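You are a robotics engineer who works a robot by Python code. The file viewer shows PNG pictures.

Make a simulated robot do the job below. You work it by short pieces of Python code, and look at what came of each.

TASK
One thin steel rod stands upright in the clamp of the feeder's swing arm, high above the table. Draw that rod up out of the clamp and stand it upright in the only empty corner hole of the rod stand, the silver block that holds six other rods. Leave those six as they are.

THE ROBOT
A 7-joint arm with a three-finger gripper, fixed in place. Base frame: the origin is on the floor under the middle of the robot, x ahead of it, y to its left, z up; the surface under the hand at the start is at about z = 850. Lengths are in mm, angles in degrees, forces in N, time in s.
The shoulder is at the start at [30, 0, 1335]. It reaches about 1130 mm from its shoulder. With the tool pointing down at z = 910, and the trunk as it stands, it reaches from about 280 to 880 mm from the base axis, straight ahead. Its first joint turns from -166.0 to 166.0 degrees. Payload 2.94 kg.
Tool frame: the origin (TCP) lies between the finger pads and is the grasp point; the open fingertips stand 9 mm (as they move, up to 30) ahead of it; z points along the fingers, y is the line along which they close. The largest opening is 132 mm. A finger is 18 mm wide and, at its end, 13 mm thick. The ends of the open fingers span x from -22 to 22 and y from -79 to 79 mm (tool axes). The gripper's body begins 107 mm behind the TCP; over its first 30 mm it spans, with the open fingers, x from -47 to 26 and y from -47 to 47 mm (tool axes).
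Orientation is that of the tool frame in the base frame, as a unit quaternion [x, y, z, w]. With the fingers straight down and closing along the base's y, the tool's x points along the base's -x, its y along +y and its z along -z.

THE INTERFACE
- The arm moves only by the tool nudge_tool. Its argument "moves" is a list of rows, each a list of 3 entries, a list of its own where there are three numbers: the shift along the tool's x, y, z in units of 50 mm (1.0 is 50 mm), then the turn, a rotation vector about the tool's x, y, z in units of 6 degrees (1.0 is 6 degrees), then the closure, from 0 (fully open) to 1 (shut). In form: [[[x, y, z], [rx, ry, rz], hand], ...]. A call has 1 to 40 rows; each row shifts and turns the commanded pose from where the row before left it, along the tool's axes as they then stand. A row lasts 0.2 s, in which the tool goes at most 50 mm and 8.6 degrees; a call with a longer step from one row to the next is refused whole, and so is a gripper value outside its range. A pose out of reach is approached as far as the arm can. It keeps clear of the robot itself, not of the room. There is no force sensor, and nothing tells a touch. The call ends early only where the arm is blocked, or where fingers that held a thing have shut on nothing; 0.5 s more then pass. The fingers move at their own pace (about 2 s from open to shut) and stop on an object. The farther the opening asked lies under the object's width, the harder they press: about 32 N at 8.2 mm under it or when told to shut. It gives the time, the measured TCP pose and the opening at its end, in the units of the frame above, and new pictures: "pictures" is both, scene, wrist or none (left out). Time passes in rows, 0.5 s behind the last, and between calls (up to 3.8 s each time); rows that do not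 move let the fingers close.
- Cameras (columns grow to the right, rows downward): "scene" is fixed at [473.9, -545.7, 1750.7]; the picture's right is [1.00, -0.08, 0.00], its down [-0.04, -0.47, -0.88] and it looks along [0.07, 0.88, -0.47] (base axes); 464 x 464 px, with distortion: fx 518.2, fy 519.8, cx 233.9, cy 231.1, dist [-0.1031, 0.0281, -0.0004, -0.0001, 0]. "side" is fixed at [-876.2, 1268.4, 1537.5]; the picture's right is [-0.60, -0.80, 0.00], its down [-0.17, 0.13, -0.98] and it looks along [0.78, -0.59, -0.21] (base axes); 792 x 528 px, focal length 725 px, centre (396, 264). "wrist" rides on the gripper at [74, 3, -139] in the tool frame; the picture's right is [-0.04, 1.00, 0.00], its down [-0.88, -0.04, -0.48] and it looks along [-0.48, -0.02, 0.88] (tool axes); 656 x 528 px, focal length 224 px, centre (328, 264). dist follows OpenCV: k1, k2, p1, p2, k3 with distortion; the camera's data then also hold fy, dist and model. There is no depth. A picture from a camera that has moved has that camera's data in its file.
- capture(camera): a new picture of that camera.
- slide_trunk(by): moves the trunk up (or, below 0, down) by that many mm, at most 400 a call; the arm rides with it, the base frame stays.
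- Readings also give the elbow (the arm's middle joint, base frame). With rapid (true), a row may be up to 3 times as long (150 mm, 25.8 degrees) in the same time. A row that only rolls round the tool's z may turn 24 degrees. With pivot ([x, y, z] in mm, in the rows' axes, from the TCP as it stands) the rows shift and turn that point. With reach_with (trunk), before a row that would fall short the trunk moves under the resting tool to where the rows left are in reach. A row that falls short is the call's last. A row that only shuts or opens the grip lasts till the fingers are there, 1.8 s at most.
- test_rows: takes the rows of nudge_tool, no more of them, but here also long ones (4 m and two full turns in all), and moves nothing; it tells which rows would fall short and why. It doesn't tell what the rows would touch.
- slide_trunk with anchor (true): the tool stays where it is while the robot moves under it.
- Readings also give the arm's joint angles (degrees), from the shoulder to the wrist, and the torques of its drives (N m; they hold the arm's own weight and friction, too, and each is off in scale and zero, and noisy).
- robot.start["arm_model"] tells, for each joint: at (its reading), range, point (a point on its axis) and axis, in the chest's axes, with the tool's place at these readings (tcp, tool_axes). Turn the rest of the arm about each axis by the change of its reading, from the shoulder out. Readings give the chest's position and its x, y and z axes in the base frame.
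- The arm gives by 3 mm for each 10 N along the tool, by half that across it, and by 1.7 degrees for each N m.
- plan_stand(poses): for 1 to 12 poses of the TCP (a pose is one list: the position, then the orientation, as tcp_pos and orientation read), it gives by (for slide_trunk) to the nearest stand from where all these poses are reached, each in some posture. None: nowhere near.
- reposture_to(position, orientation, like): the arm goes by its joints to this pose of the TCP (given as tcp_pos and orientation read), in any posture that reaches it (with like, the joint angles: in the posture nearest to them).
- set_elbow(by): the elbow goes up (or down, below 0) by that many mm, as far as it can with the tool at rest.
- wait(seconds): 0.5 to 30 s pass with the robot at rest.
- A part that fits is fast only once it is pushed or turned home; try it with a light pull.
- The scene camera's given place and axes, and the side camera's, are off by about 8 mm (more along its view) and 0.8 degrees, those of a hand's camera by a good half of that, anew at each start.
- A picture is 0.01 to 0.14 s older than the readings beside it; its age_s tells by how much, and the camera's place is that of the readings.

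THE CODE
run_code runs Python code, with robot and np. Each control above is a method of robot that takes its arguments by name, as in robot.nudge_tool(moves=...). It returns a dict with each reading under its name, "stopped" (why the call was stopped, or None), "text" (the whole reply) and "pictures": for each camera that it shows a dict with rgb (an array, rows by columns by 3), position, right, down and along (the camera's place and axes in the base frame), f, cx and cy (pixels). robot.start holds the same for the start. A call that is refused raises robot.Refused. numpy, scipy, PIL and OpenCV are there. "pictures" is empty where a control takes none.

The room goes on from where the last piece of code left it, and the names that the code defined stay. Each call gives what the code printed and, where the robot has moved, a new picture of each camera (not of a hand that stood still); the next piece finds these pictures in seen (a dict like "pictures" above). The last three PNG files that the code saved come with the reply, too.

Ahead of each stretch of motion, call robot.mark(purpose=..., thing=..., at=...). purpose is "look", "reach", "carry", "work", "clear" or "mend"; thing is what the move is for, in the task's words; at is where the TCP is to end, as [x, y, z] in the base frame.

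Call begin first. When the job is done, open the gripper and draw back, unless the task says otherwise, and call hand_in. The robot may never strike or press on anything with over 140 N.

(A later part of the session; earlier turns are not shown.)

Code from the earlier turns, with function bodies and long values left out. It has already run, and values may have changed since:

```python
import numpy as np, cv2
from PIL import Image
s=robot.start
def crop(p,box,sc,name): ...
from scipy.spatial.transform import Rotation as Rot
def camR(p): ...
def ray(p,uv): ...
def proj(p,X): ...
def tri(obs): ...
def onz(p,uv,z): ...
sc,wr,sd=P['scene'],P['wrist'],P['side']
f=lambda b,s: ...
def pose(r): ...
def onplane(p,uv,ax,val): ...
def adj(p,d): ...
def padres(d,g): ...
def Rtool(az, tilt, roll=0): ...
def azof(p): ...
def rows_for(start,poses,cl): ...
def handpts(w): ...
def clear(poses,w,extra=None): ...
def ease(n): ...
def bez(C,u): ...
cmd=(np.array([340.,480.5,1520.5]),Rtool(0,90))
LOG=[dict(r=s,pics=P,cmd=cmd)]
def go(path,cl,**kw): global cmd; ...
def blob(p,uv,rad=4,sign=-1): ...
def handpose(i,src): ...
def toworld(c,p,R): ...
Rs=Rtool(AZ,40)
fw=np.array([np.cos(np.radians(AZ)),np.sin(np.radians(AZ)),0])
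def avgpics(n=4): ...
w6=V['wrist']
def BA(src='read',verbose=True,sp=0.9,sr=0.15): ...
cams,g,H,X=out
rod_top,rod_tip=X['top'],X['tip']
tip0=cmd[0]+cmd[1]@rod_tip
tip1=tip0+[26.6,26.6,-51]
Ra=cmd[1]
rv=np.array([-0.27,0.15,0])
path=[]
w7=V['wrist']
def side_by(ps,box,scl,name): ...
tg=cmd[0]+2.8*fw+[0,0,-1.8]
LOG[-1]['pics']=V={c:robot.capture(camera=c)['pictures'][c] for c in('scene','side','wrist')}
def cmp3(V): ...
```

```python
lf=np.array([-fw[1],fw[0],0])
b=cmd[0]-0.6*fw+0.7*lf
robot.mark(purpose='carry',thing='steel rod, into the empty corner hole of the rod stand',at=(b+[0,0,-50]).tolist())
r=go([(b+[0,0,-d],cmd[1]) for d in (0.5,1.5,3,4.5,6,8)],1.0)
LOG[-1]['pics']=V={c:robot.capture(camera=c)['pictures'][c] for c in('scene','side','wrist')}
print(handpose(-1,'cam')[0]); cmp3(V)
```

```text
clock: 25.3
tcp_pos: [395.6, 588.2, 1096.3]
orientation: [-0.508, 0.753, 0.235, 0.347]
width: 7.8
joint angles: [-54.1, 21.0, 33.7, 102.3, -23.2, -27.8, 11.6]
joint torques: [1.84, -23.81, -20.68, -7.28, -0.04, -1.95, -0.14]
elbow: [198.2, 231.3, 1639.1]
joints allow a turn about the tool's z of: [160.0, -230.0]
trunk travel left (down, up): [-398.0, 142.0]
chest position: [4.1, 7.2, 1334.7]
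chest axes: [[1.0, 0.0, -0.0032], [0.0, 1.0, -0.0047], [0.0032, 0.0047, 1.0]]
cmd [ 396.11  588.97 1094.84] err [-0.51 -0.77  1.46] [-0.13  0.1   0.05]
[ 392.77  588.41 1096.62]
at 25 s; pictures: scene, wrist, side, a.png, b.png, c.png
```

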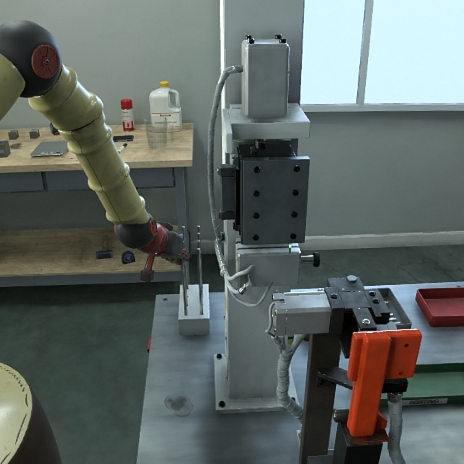

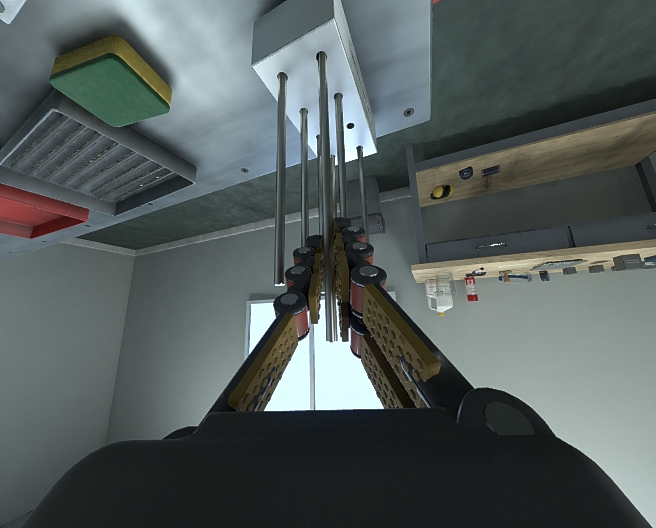

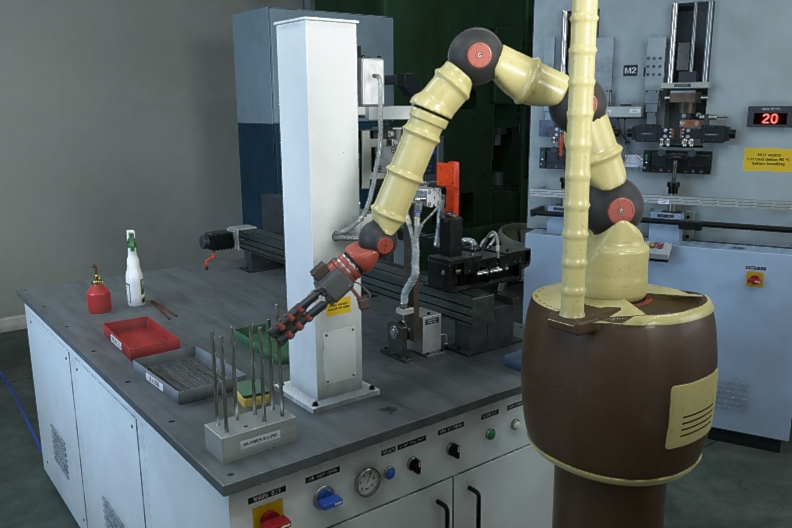

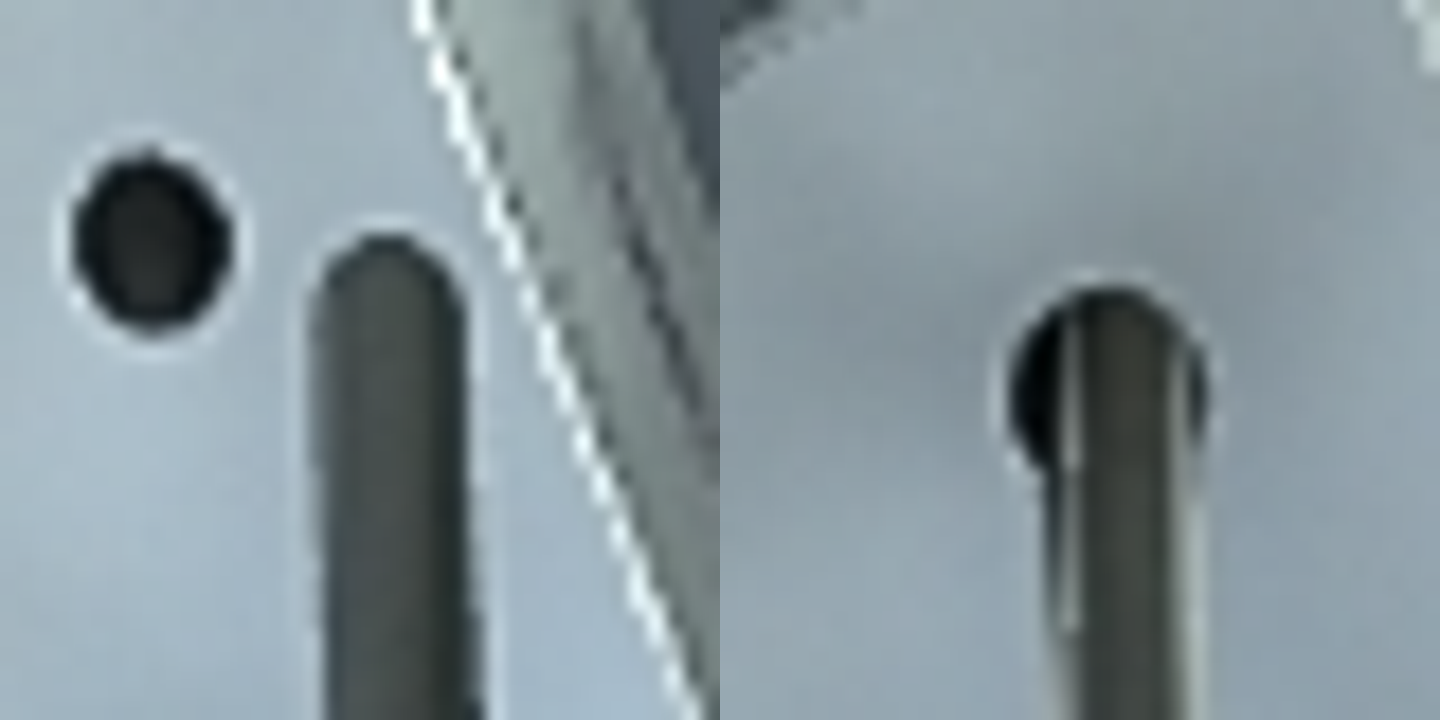

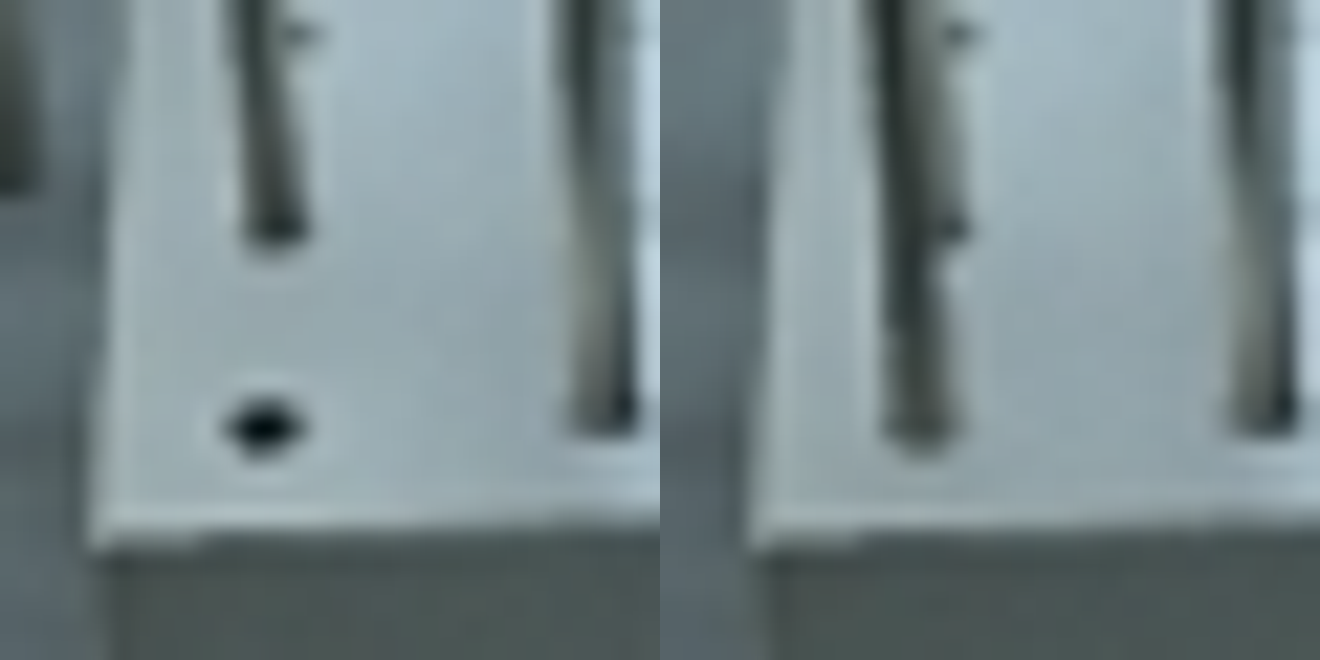

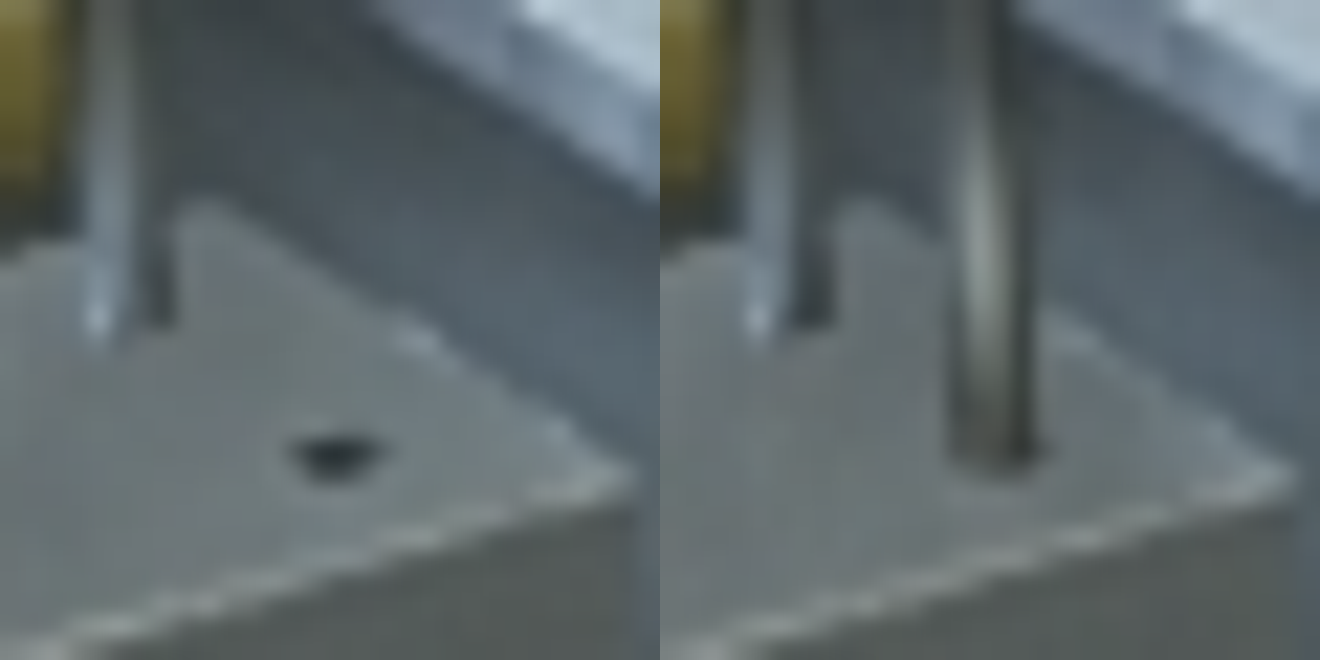

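```python
a=cmd[0]; tg=a-0.4*lf-0.3*fw+[0,0,-42]
r=go([(bez([a,tg],u),cmd[1]) for u in ease(10)],1.0)
LOG[-1]['pics']=V={c:robot.capture(camera=c)['pictures'][c] for c in('scene','side','wrist')}
print(handpose(-1,'cam')[0])
side_by([w7,V['wrist']],(250,20,400,360),4,'a.png'); crop(V['side'],(200,280,340,470),6,'b.png'); crop(V['scene'],(150,215,220,345),8,'c.png')
```

```text
clock: 27.8
tcp_pos: [397.5, 592.6, 1067.9]
orientation: [-0.507, 0.751, 0.24, 0.349]
width: 6.9
joint angles: [-53.9, 24.7, 35.2, 99.5, -22.1, -30.7, 10.3]
joint torques: [3.05, -9.64, -4.96, 2.88, -0.23, 3.46, -0.44]
elbow: [210.4, 246.0, 1613.8]
joints allow a turn about the tool's z of: [160.0, -210.0]
trunk travel left (down, up): [-398.0, 142.0]
chest position: [2.1, 3.7, 1333.2]
chest axes: [[1.0, 0.0, -0.0017], [0.0, 1.0, -0.0032], [0.0017, 0.0032, 1.0]]
cmd [ 396.36  588.55 1052.84] err [ 1.14  4.05 15.06] [0.51 0.16 0.22]
[ 394.42  591.52 1066.41]
at 28 s; pictures: scene, wrist, side, a.png, b.png, c.png
```

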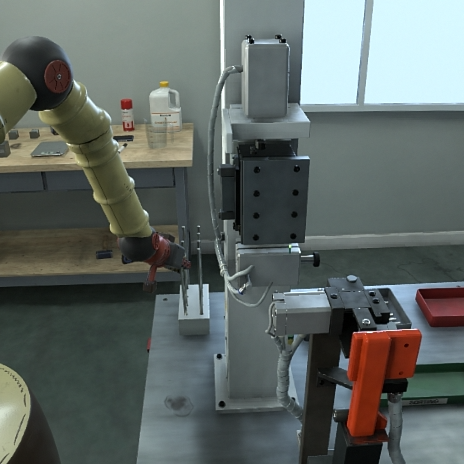

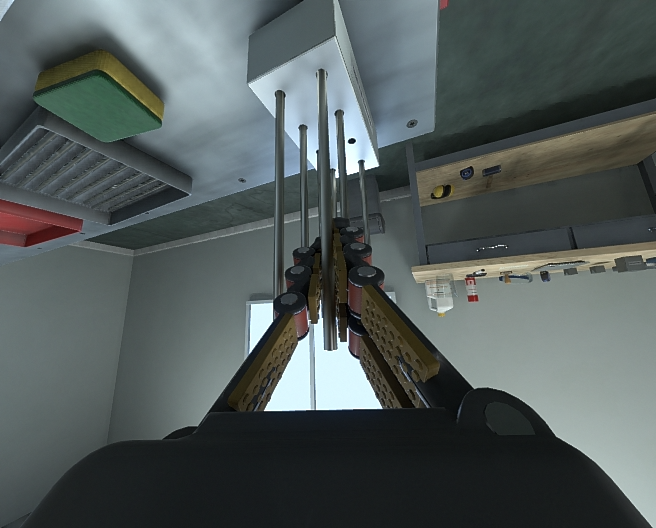

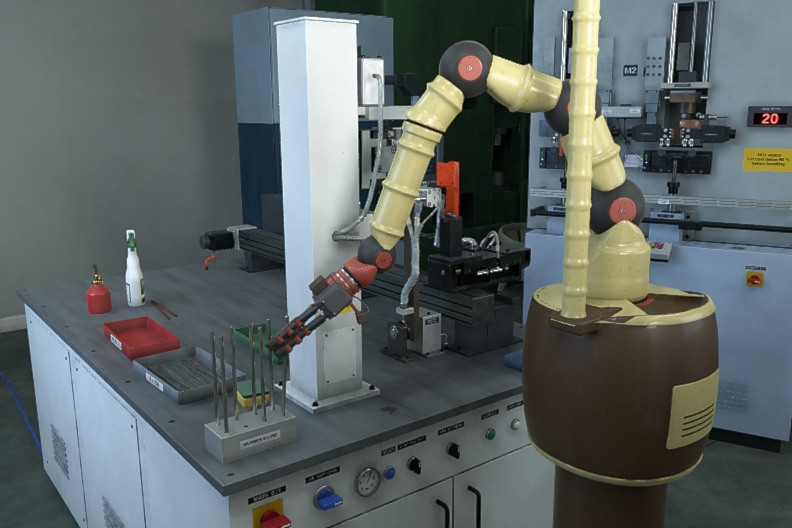

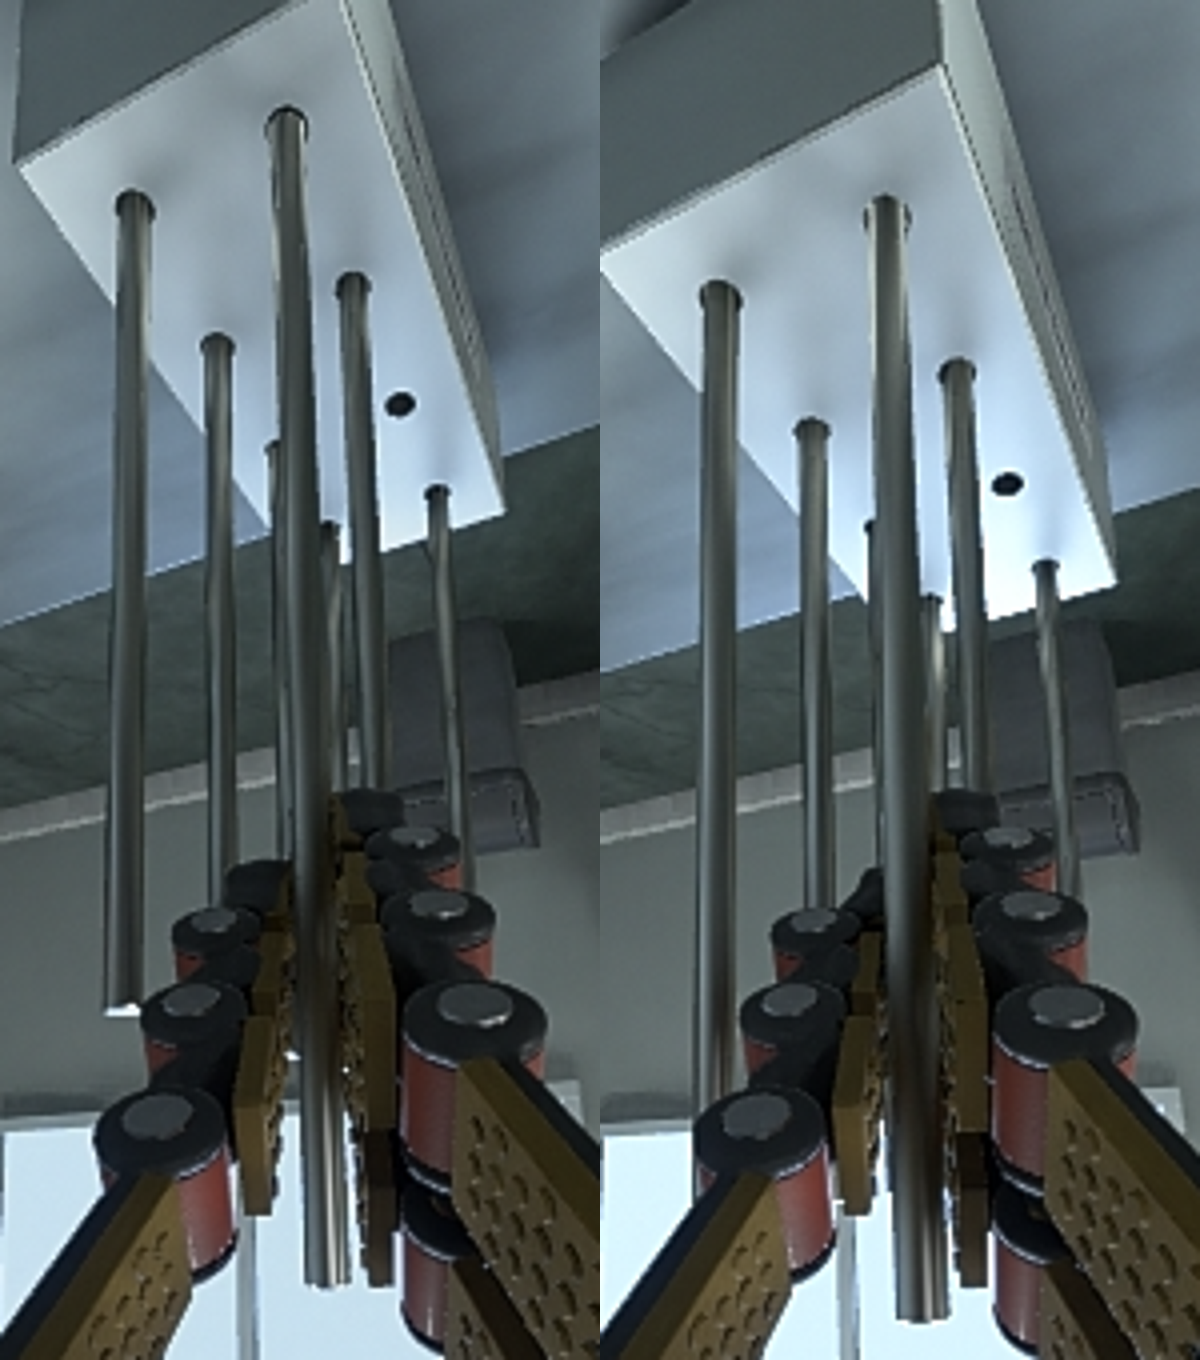

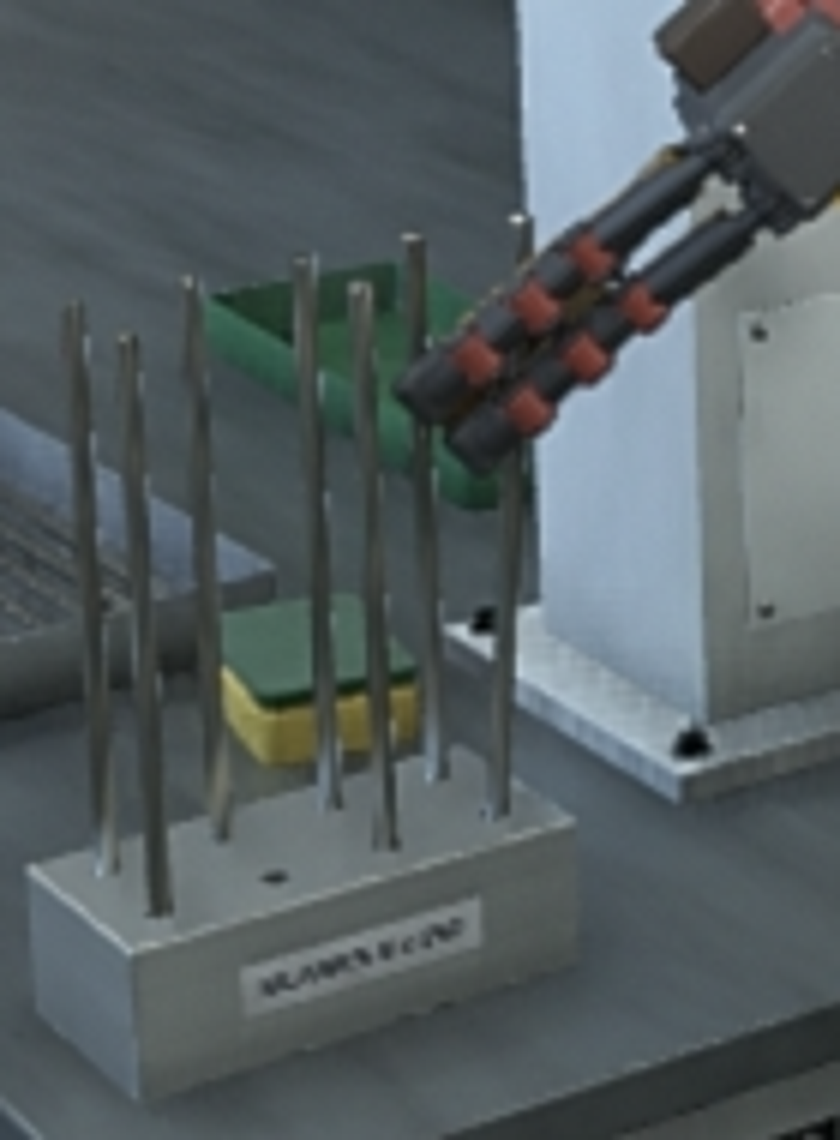

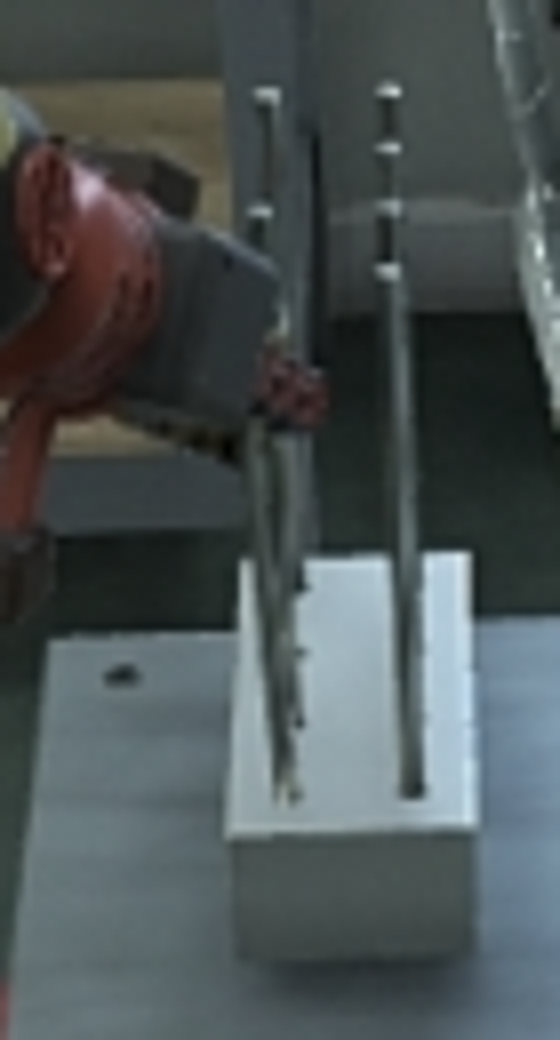

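```python
V10=V; G10=f((200,280),6); 
pc,Rc=handpose(-1,'cam'); off=H[6][0]-handpose(6,'cam')[0]; dR=H[6][1]@handpose(6,'cam')[1].T
def hp(i):
    pc,Rc=handpose(i,'cam'); return pc+off,dR@Rc
p10,R10=hp(-1); c10=toworld(cams['w'],p10,R10)
T,e=tri([(cams['sd'],G10(519,218)),(c10,(250+323/4,20+1322/4))]); print('top',T,e,'rel hole',T-X['hole'],'len out',np.linalg.norm(T-X['hole']),'in hand',R10.T@(T-p10),'was',rod_top)
print('hole in hand',R10.T@(X['hole']-p10),'proj',proj(c10,X['hole']),proj(c10,X['hn3']),blob(V['wrist'],(352,141),6))
for n in('tfr','tnl','tfl','cnr','cnl','screw'): print(n,X[n])
for i in range(6,11): print(i,hp(i)[0],Rot.from_matrix(hp(i)[1]@Rs.T).as_rotvec(degrees=True),'tip-hole',hp(i)[0]+hp(i)[1]@rod_tip-X['hole'])
# force from torque change
am=s['arm_model']
def fk(q):
    Tm=np.eye(4); ax=[];pt=[]
    for a,p,d in zip(am['axis'],am['point'],np.array(q)-am['at']):
        a=np.array(a)/np.linalg.norm(a);p=np.array(p); ax.append(Tm[:3,:3]@a); pt.append(Tm[:3,:3]@p+Tm[:3,3])
        R=Rot.from_rotvec(a*d,degrees=True).as_matrix(); M=np.eye(4);M[:3,:3]=R;M[:3,3]=p-R@p; Tm=Tm@M
    tcp=Tm[:3,:3]@am['tcp']+Tm[:3,3]
    return tcp,np.array([np.r_[np.cross(a,(tcp-p)/1000),a] for a,p in zip(ax,pt)])
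def wrench(r,r0):
    _,J=fk(r['joint angles']); dt=np.array(r['joint torques'])-r0['joint torques']; w=1/np.array([.4,.6,.6,.5,.1,.1,.05])
    return -np.linalg.lstsq(J*w[:,None],dt*w,rcond=None)[0]
print('wrench on hand',wrench(LOG[10]['r'],LOG[9]['r']))
side_by([LOG[9]['pics']['wrist'],V['wrist']],(280,200,380,360),7,'a.png'); side_by([LOG[9]['pics']['side'],V['side']],(245,290,325,430),8,'b.png'); crop(wr,(355,175,415,210),20,'c.png')
```

```text
top [ 392.06  580.56 1121.8 ] [array([-0.1, -0. ]), array([ 0.1, -0.3])] rel hole [ -5.73 -16.42 216.67] len out 217.3644196677351 in hand [-35.51  -0.47 -43.04] was [-47.37   0.21 -25.79]
hole in hand [120.01  -0.99 108.82] proj [322.36  77.  ] [352.28 142.52] (np.float64(351.90968058118085), np.float64(141.13875115313655))
tfr [ 439.9   597.02 1107.72]
tnl [ 397.03  722.67 1106.65]
tfl [ 439.36  722.86 1107.61]
cnr [377.35 576.28 905.14]
cnl [376.66 742.51 905.18]
screw [328.48 749.7  850.7 ]
6 [ 366.54  559.11 1158.37] [0.18 0.26 0.1 ] tip-hole [-26.59 -26.67  57.05]
7 [ 392.64  584.68 1106.57] [-0.36  0.32  0.08] tip-hole [-0.68 -2.96  5.15]
8 [ 394.43  586.82 1104.83] [-0.38  0.31  0.13] tip-hole [ 1.13 -0.89  3.41]
9 [ 393.55  587.4  1097.2 ] [-0.36  0.38  0.11] tip-hole [ 0.02 -0.24 -4.22]
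10 [ 395.19  590.51 1066.99] [0.38 0.23 0.08] tip-hole [  2.18   5.4  -34.28]
wrench on hand [ 2.69  5.67 19.22  0.6   0.82  0.73]
at 28 s; pictures: a.png, b.png, c.png
```

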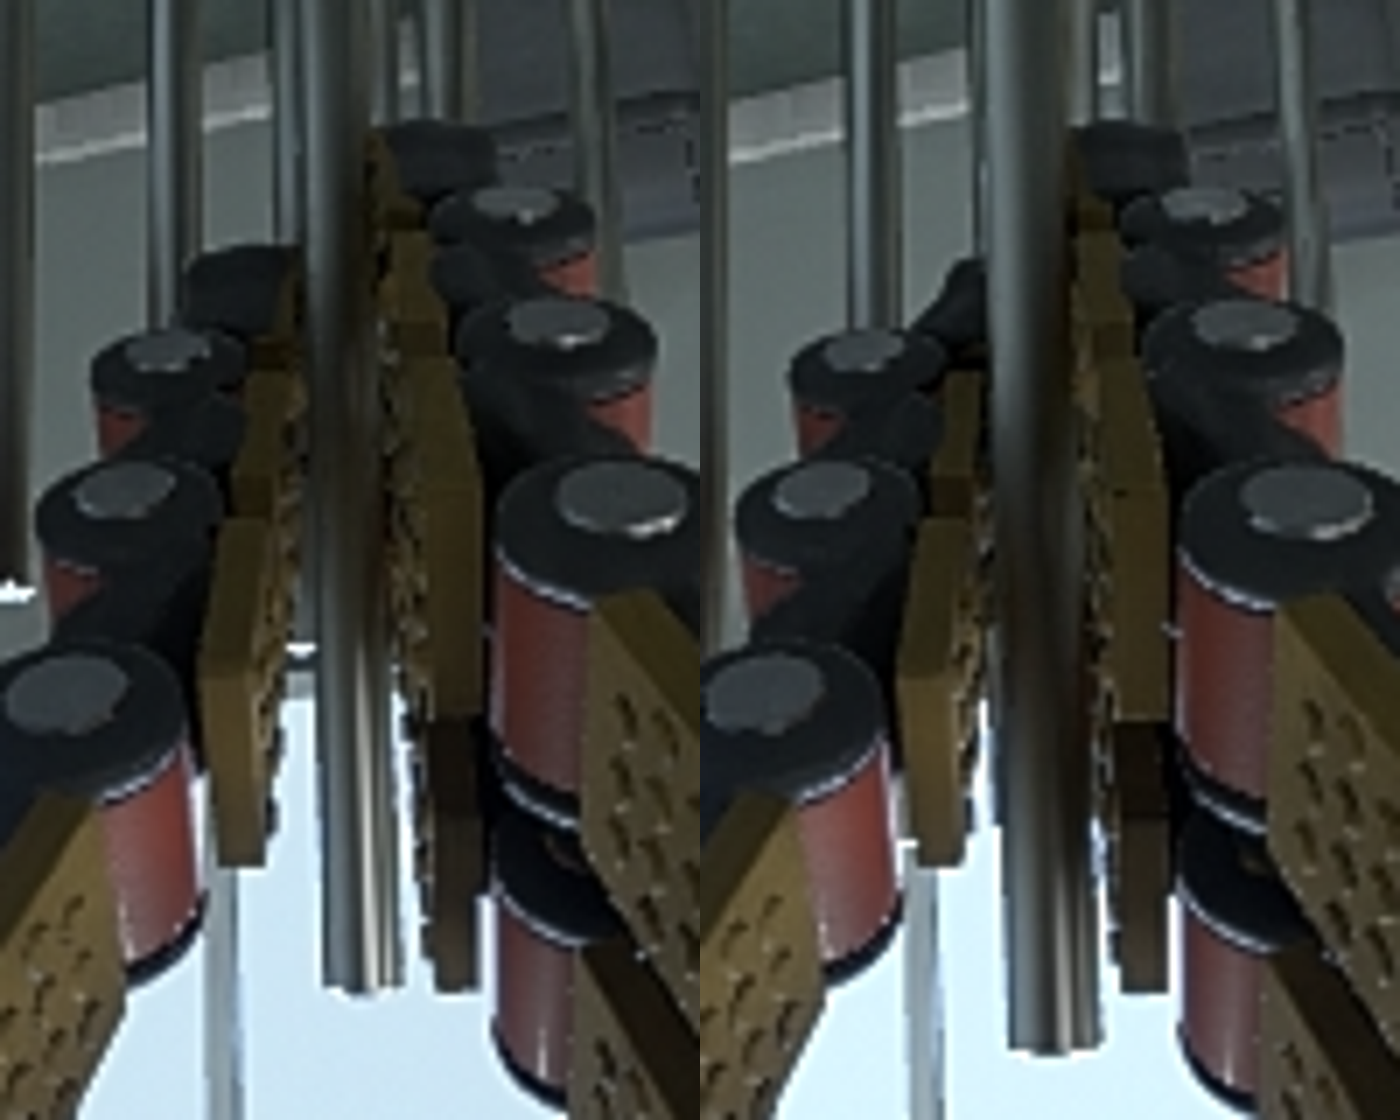

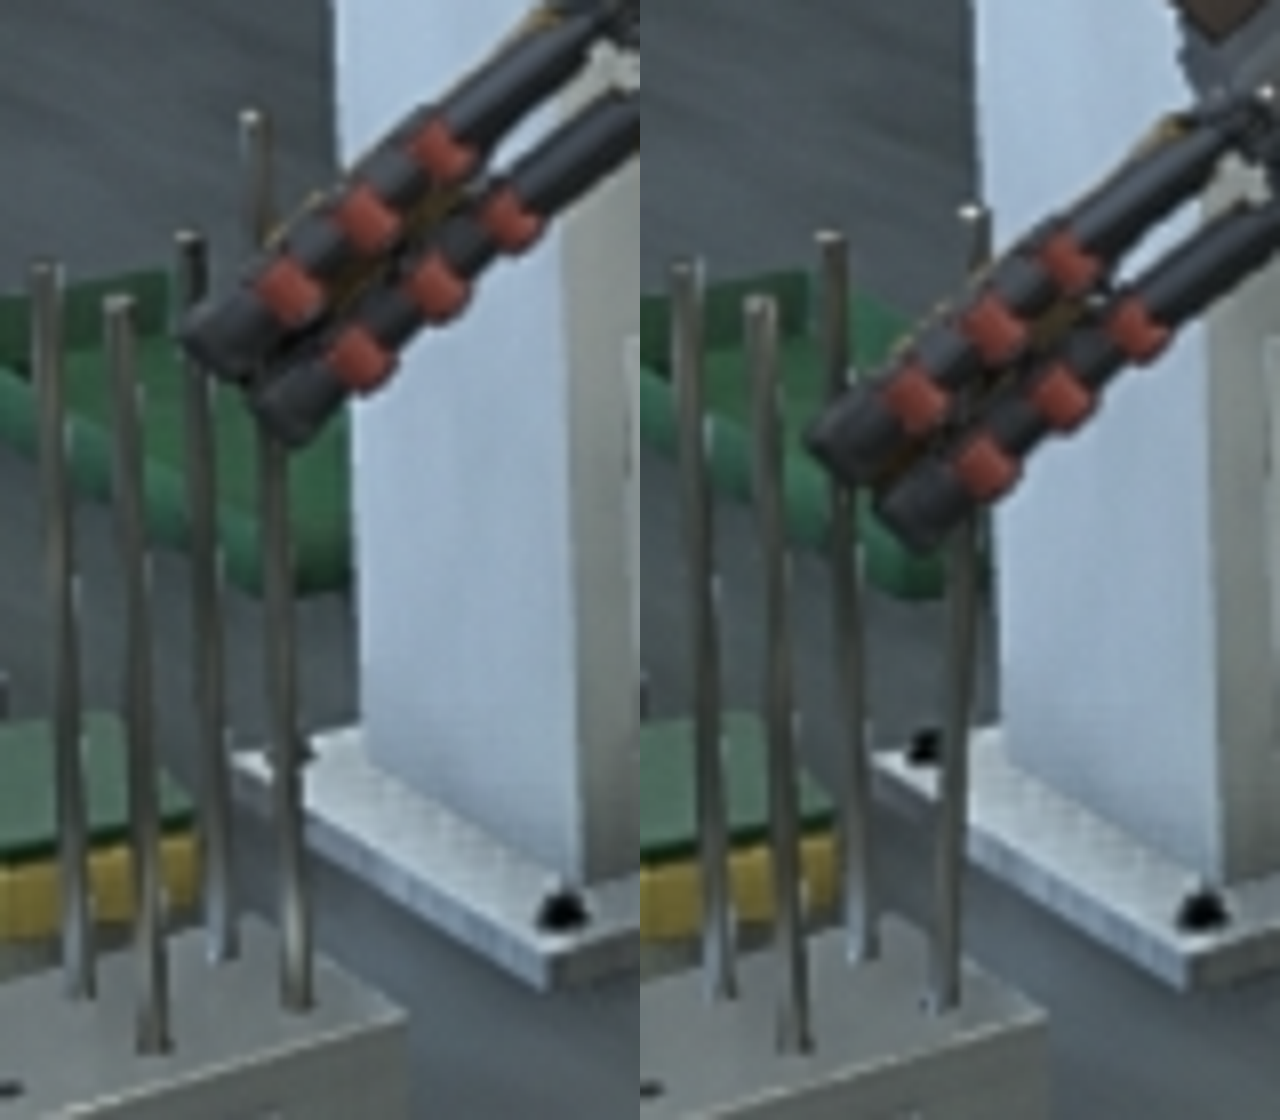

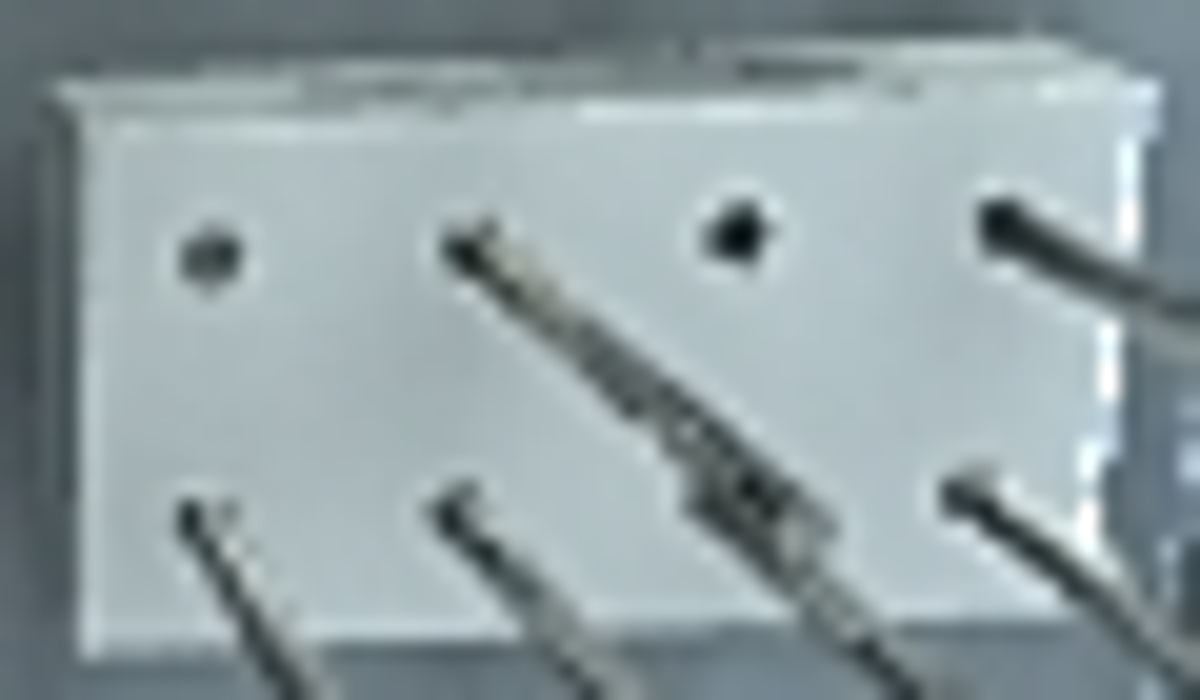

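```python
a,Ra=cmd
up=a+[0.9,2.3,11.8]; fin=a+[0,0,11.8]
robot.mark(purpose='mend',thing='steel rod binding in the corner hole',at=fin.tolist())
path=[(bez([a,up],u),Ra) for u in (0.4,0.8,1)]+[(up,Ra),(fin,Ra)]
r=go(path,[1,1,1,0.85,0.85])
LOG[-1]['pics']=V={c:robot.capture(camera=c)['pictures'][c] for c in('scene','side','wrist')}
print(hp(-1)[0])
side_by([V10['wrist'],V['wrist']],(250,20,400,380),4,'a.png'); side_by([V10['side'],V['side']],(245,290,325,430),8,'b.png'); crop(V['scene'],(150,215,220,345),8,'c.png')
```

```text
clock: 29.5
tcp_pos: [396.1, 587.7, 1066.5]
orientation: [-0.508, 0.752, 0.234, 0.347]
width: 19.9
joint angles: [-54.0, 22.0, 38.8, 98.3, -21.7, -30.0, 9.8]
joint torques: [2.51, -25.11, -20.15, -6.79, 0.12, -1.82, -0.22]
elbow: [206.5, 242.0, 1612.3]
joints allow a turn about the tool's z of: [160.0, -210.0]
trunk travel left (down, up): [-398.0, 142.0]
chest position: [5.1, 6.5, 1333.7]
chest axes: [[1.0, 0.0, -0.0031], [0.0, 1.0, -0.0044], [0.0031, 0.0044, 1.0]]
cmd [ 396.36  588.55 1064.64] err [-0.26 -0.85  1.86] [-0.19 -0.    0.06]
[ 393.13  585.86 1065.49]
at 30 s; pictures: scene, wrist, side, a.png, b.png, c.png
```

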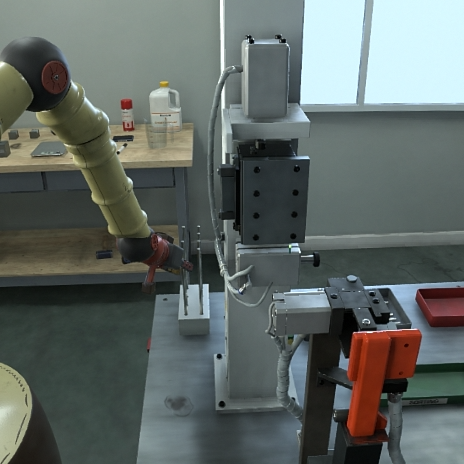

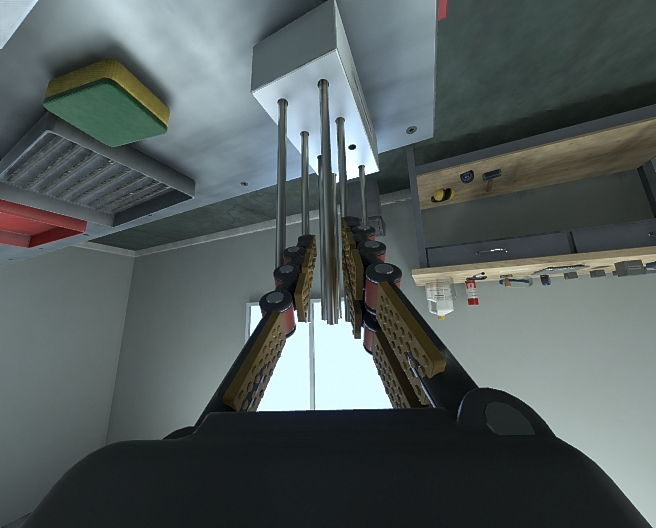

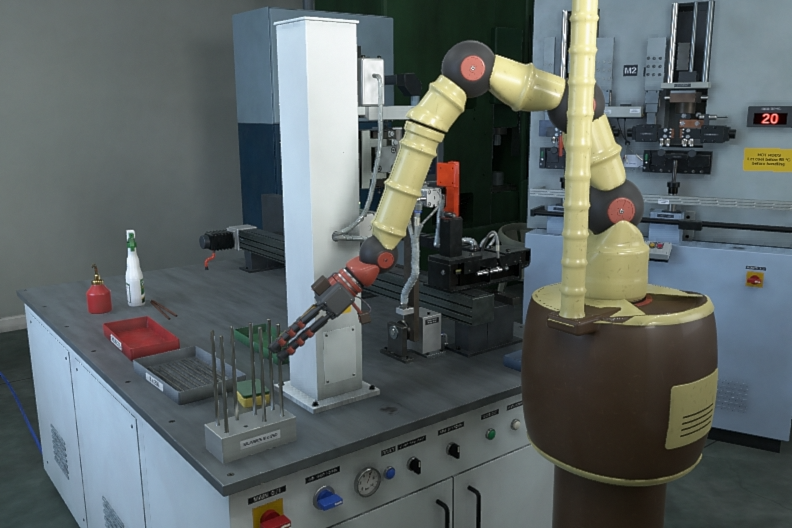

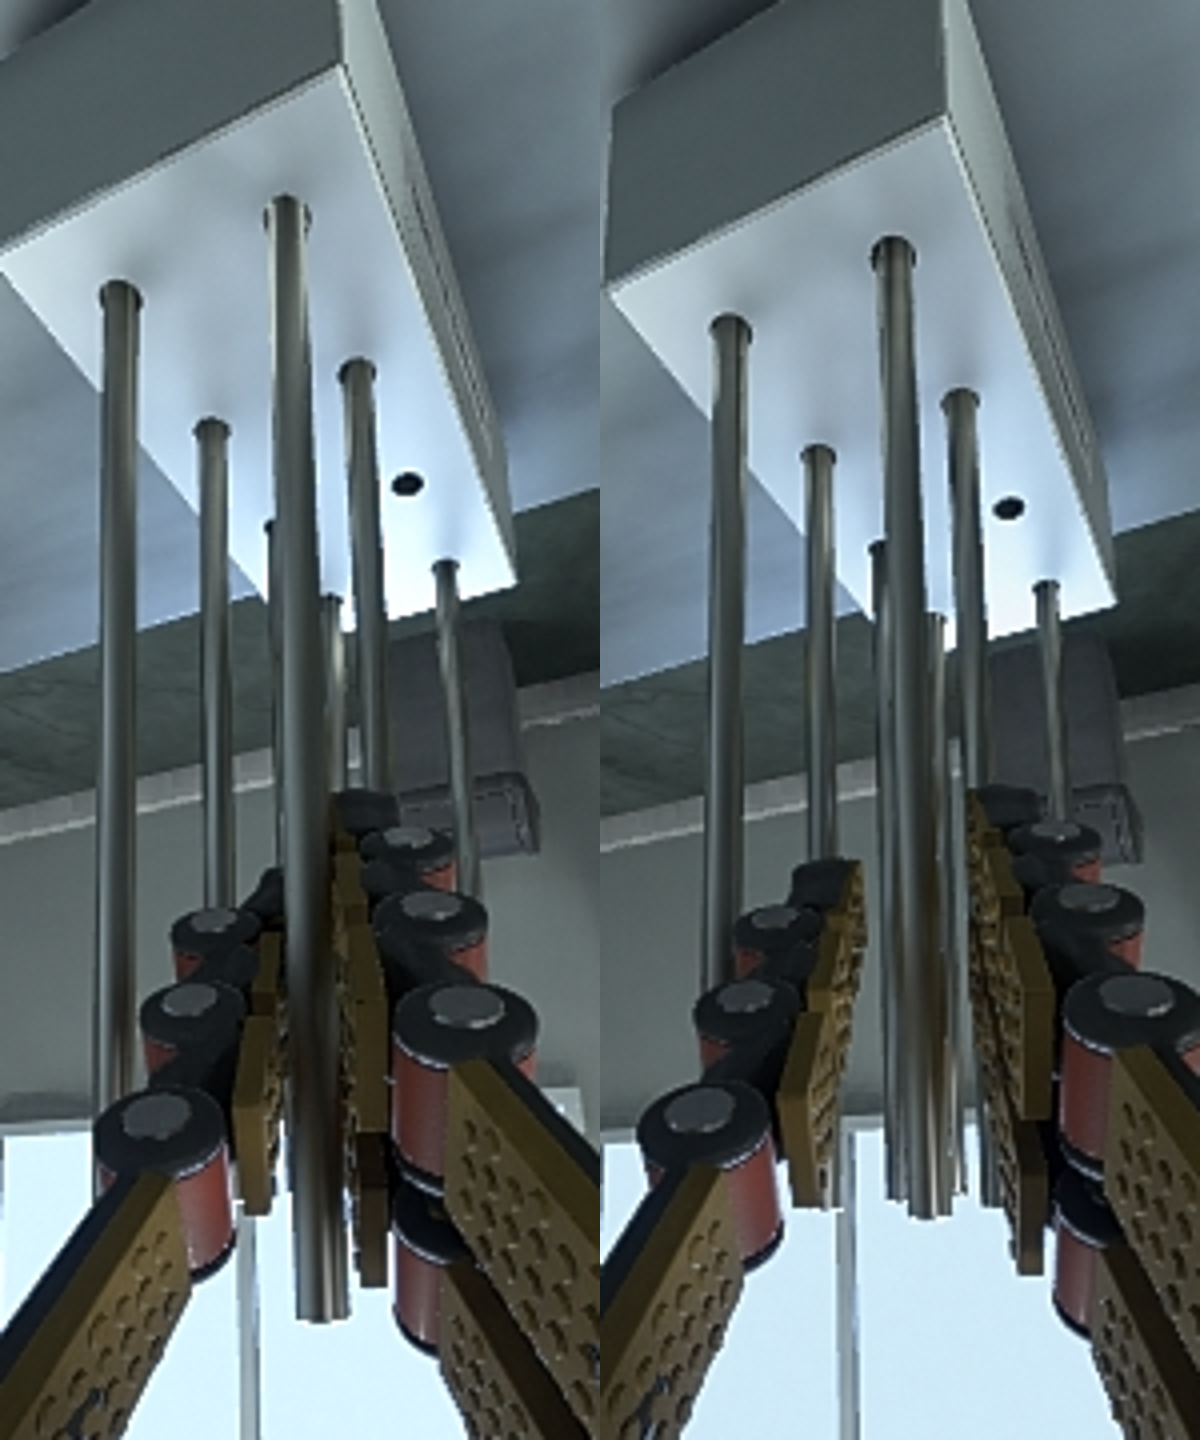

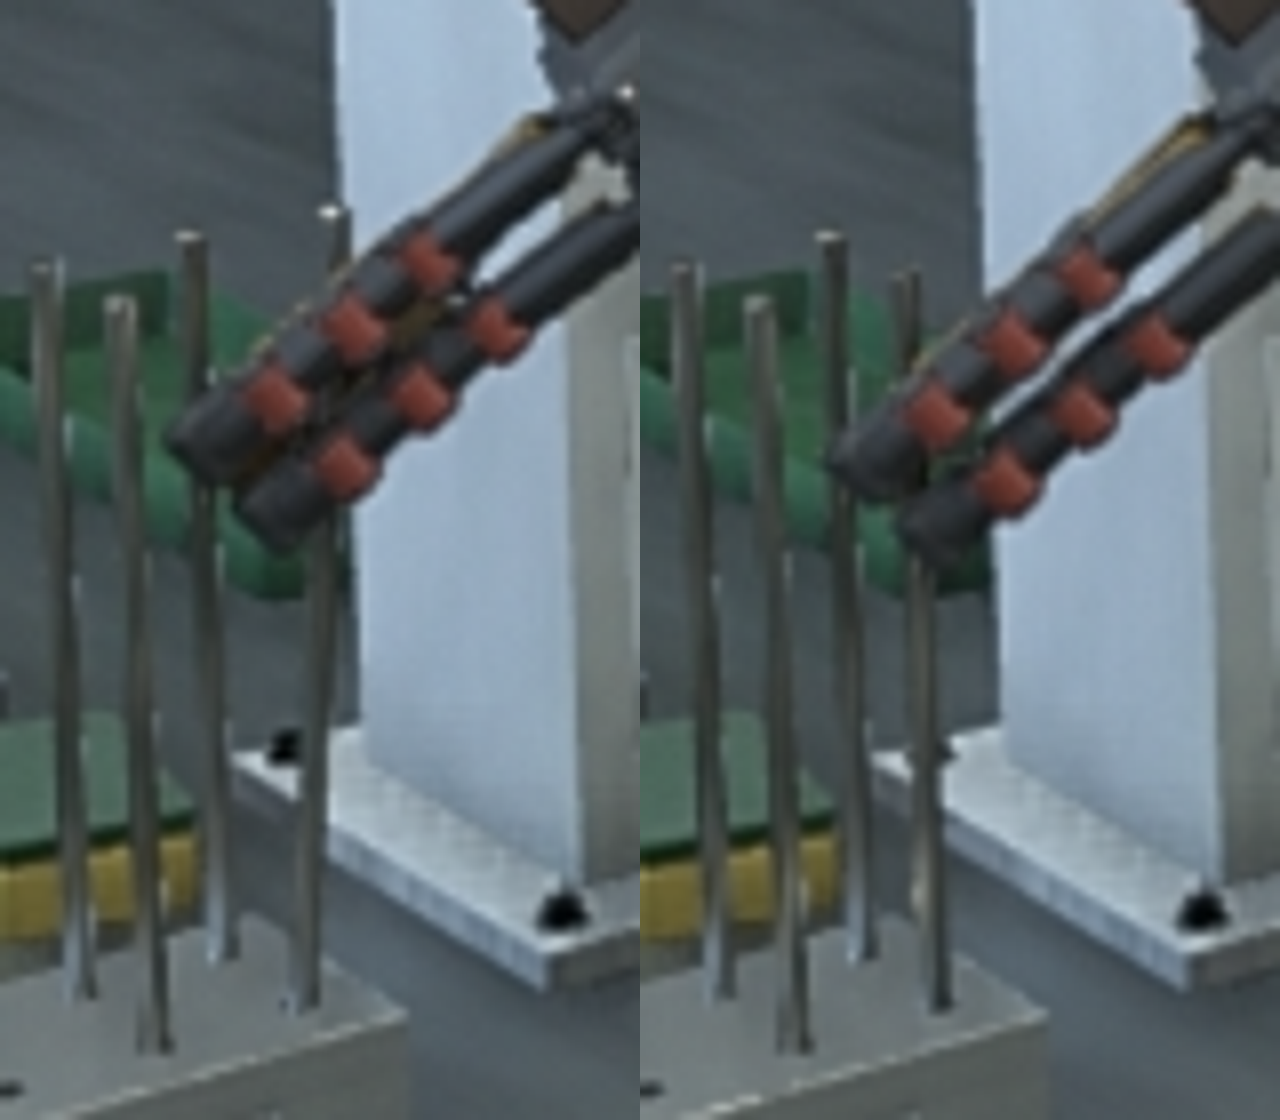

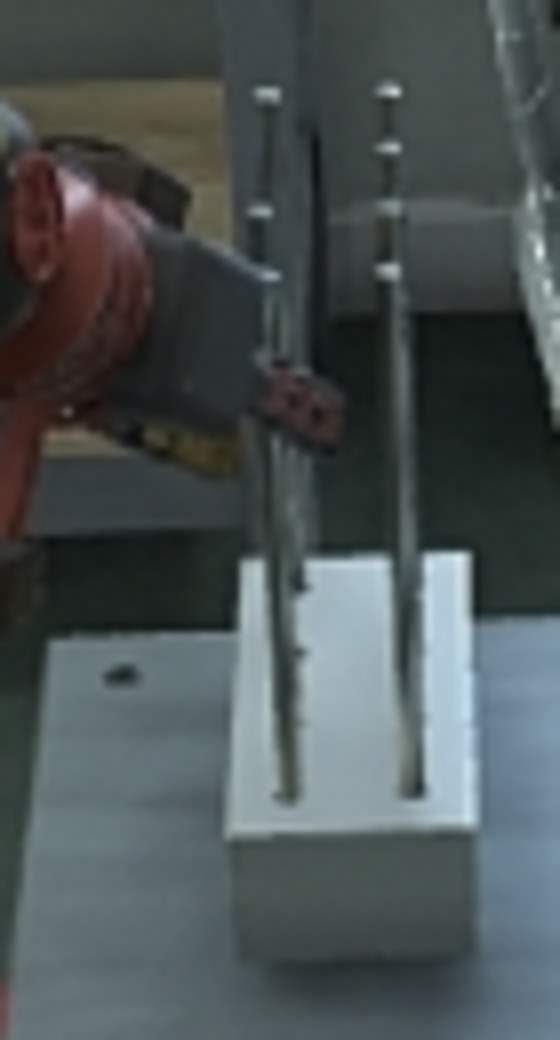

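```python
a,Ra=cmd; tg=a-130*Ra[:,2]
U=ease(9); path=[(bez([a,tg],u),Ra) for u in U]
cl=np.array([0.85,0.85,0.85,0.85,0.7,0.5,0.3,0.1,0.0])
print(clear(path,132*(1-cl)))
robot.mark(purpose='clear',thing='steel rod in the rod stand',at=tg.tolist())
r=go(path,cl)
LOG[-1]['pics']=V={c:robot.capture(camera=c)['pictures'][c] for c in('scene','side','wrist')}
crop(V['wrist'],(240,40,420,300),4,'a.png'); side_by([sd,V['side']],(195,300,305,470),6,'b.png'); side_by([sc,V['scene']],(160,215,220,345),8,'c.png')
```

```text
{'column': (37, 8), 'head': (122, 8), 'cable': (41, 8), 'clamp': (243, 8), 'orange': (423, 8), 'table': (178, 0), 'black': (304, 8), 'stand': (128, 0), 'rodsA': (11, 0), 'rodsB': (0, 0)}
clock: 32.1
tcp_pos: [357.3, 495.4, 1151.7]
orientation: [-0.507, 0.752, 0.236, 0.348]
width: 120.5
joint angles: [-50.6, 4.4, 37.9, 115.8, -27.5, -29.6, 12.9]
joint torques: [2.31, -17.46, -18.65, -6.69, 0.05, -1.53, -0.05]
elbow: [156.9, 151.3, 1693.7]
joints allow a turn about the tool's z of: [160.0, -230.0]
trunk travel left (down, up): [-398.0, 142.0]
chest position: [3.3, 5.8, 1333.0]
chest axes: [[1.0, 0.0, -0.0025], [0.0, 1.0, -0.0035], [0.0025, 0.0035, 1.0]]
cmd [ 359.28  496.61 1148.74] err [-1.98 -1.21  2.96] [0.08 0.06 0.03]
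at 32 s; pictures: scene, wrist, side, a.png, b.png, c.png
```

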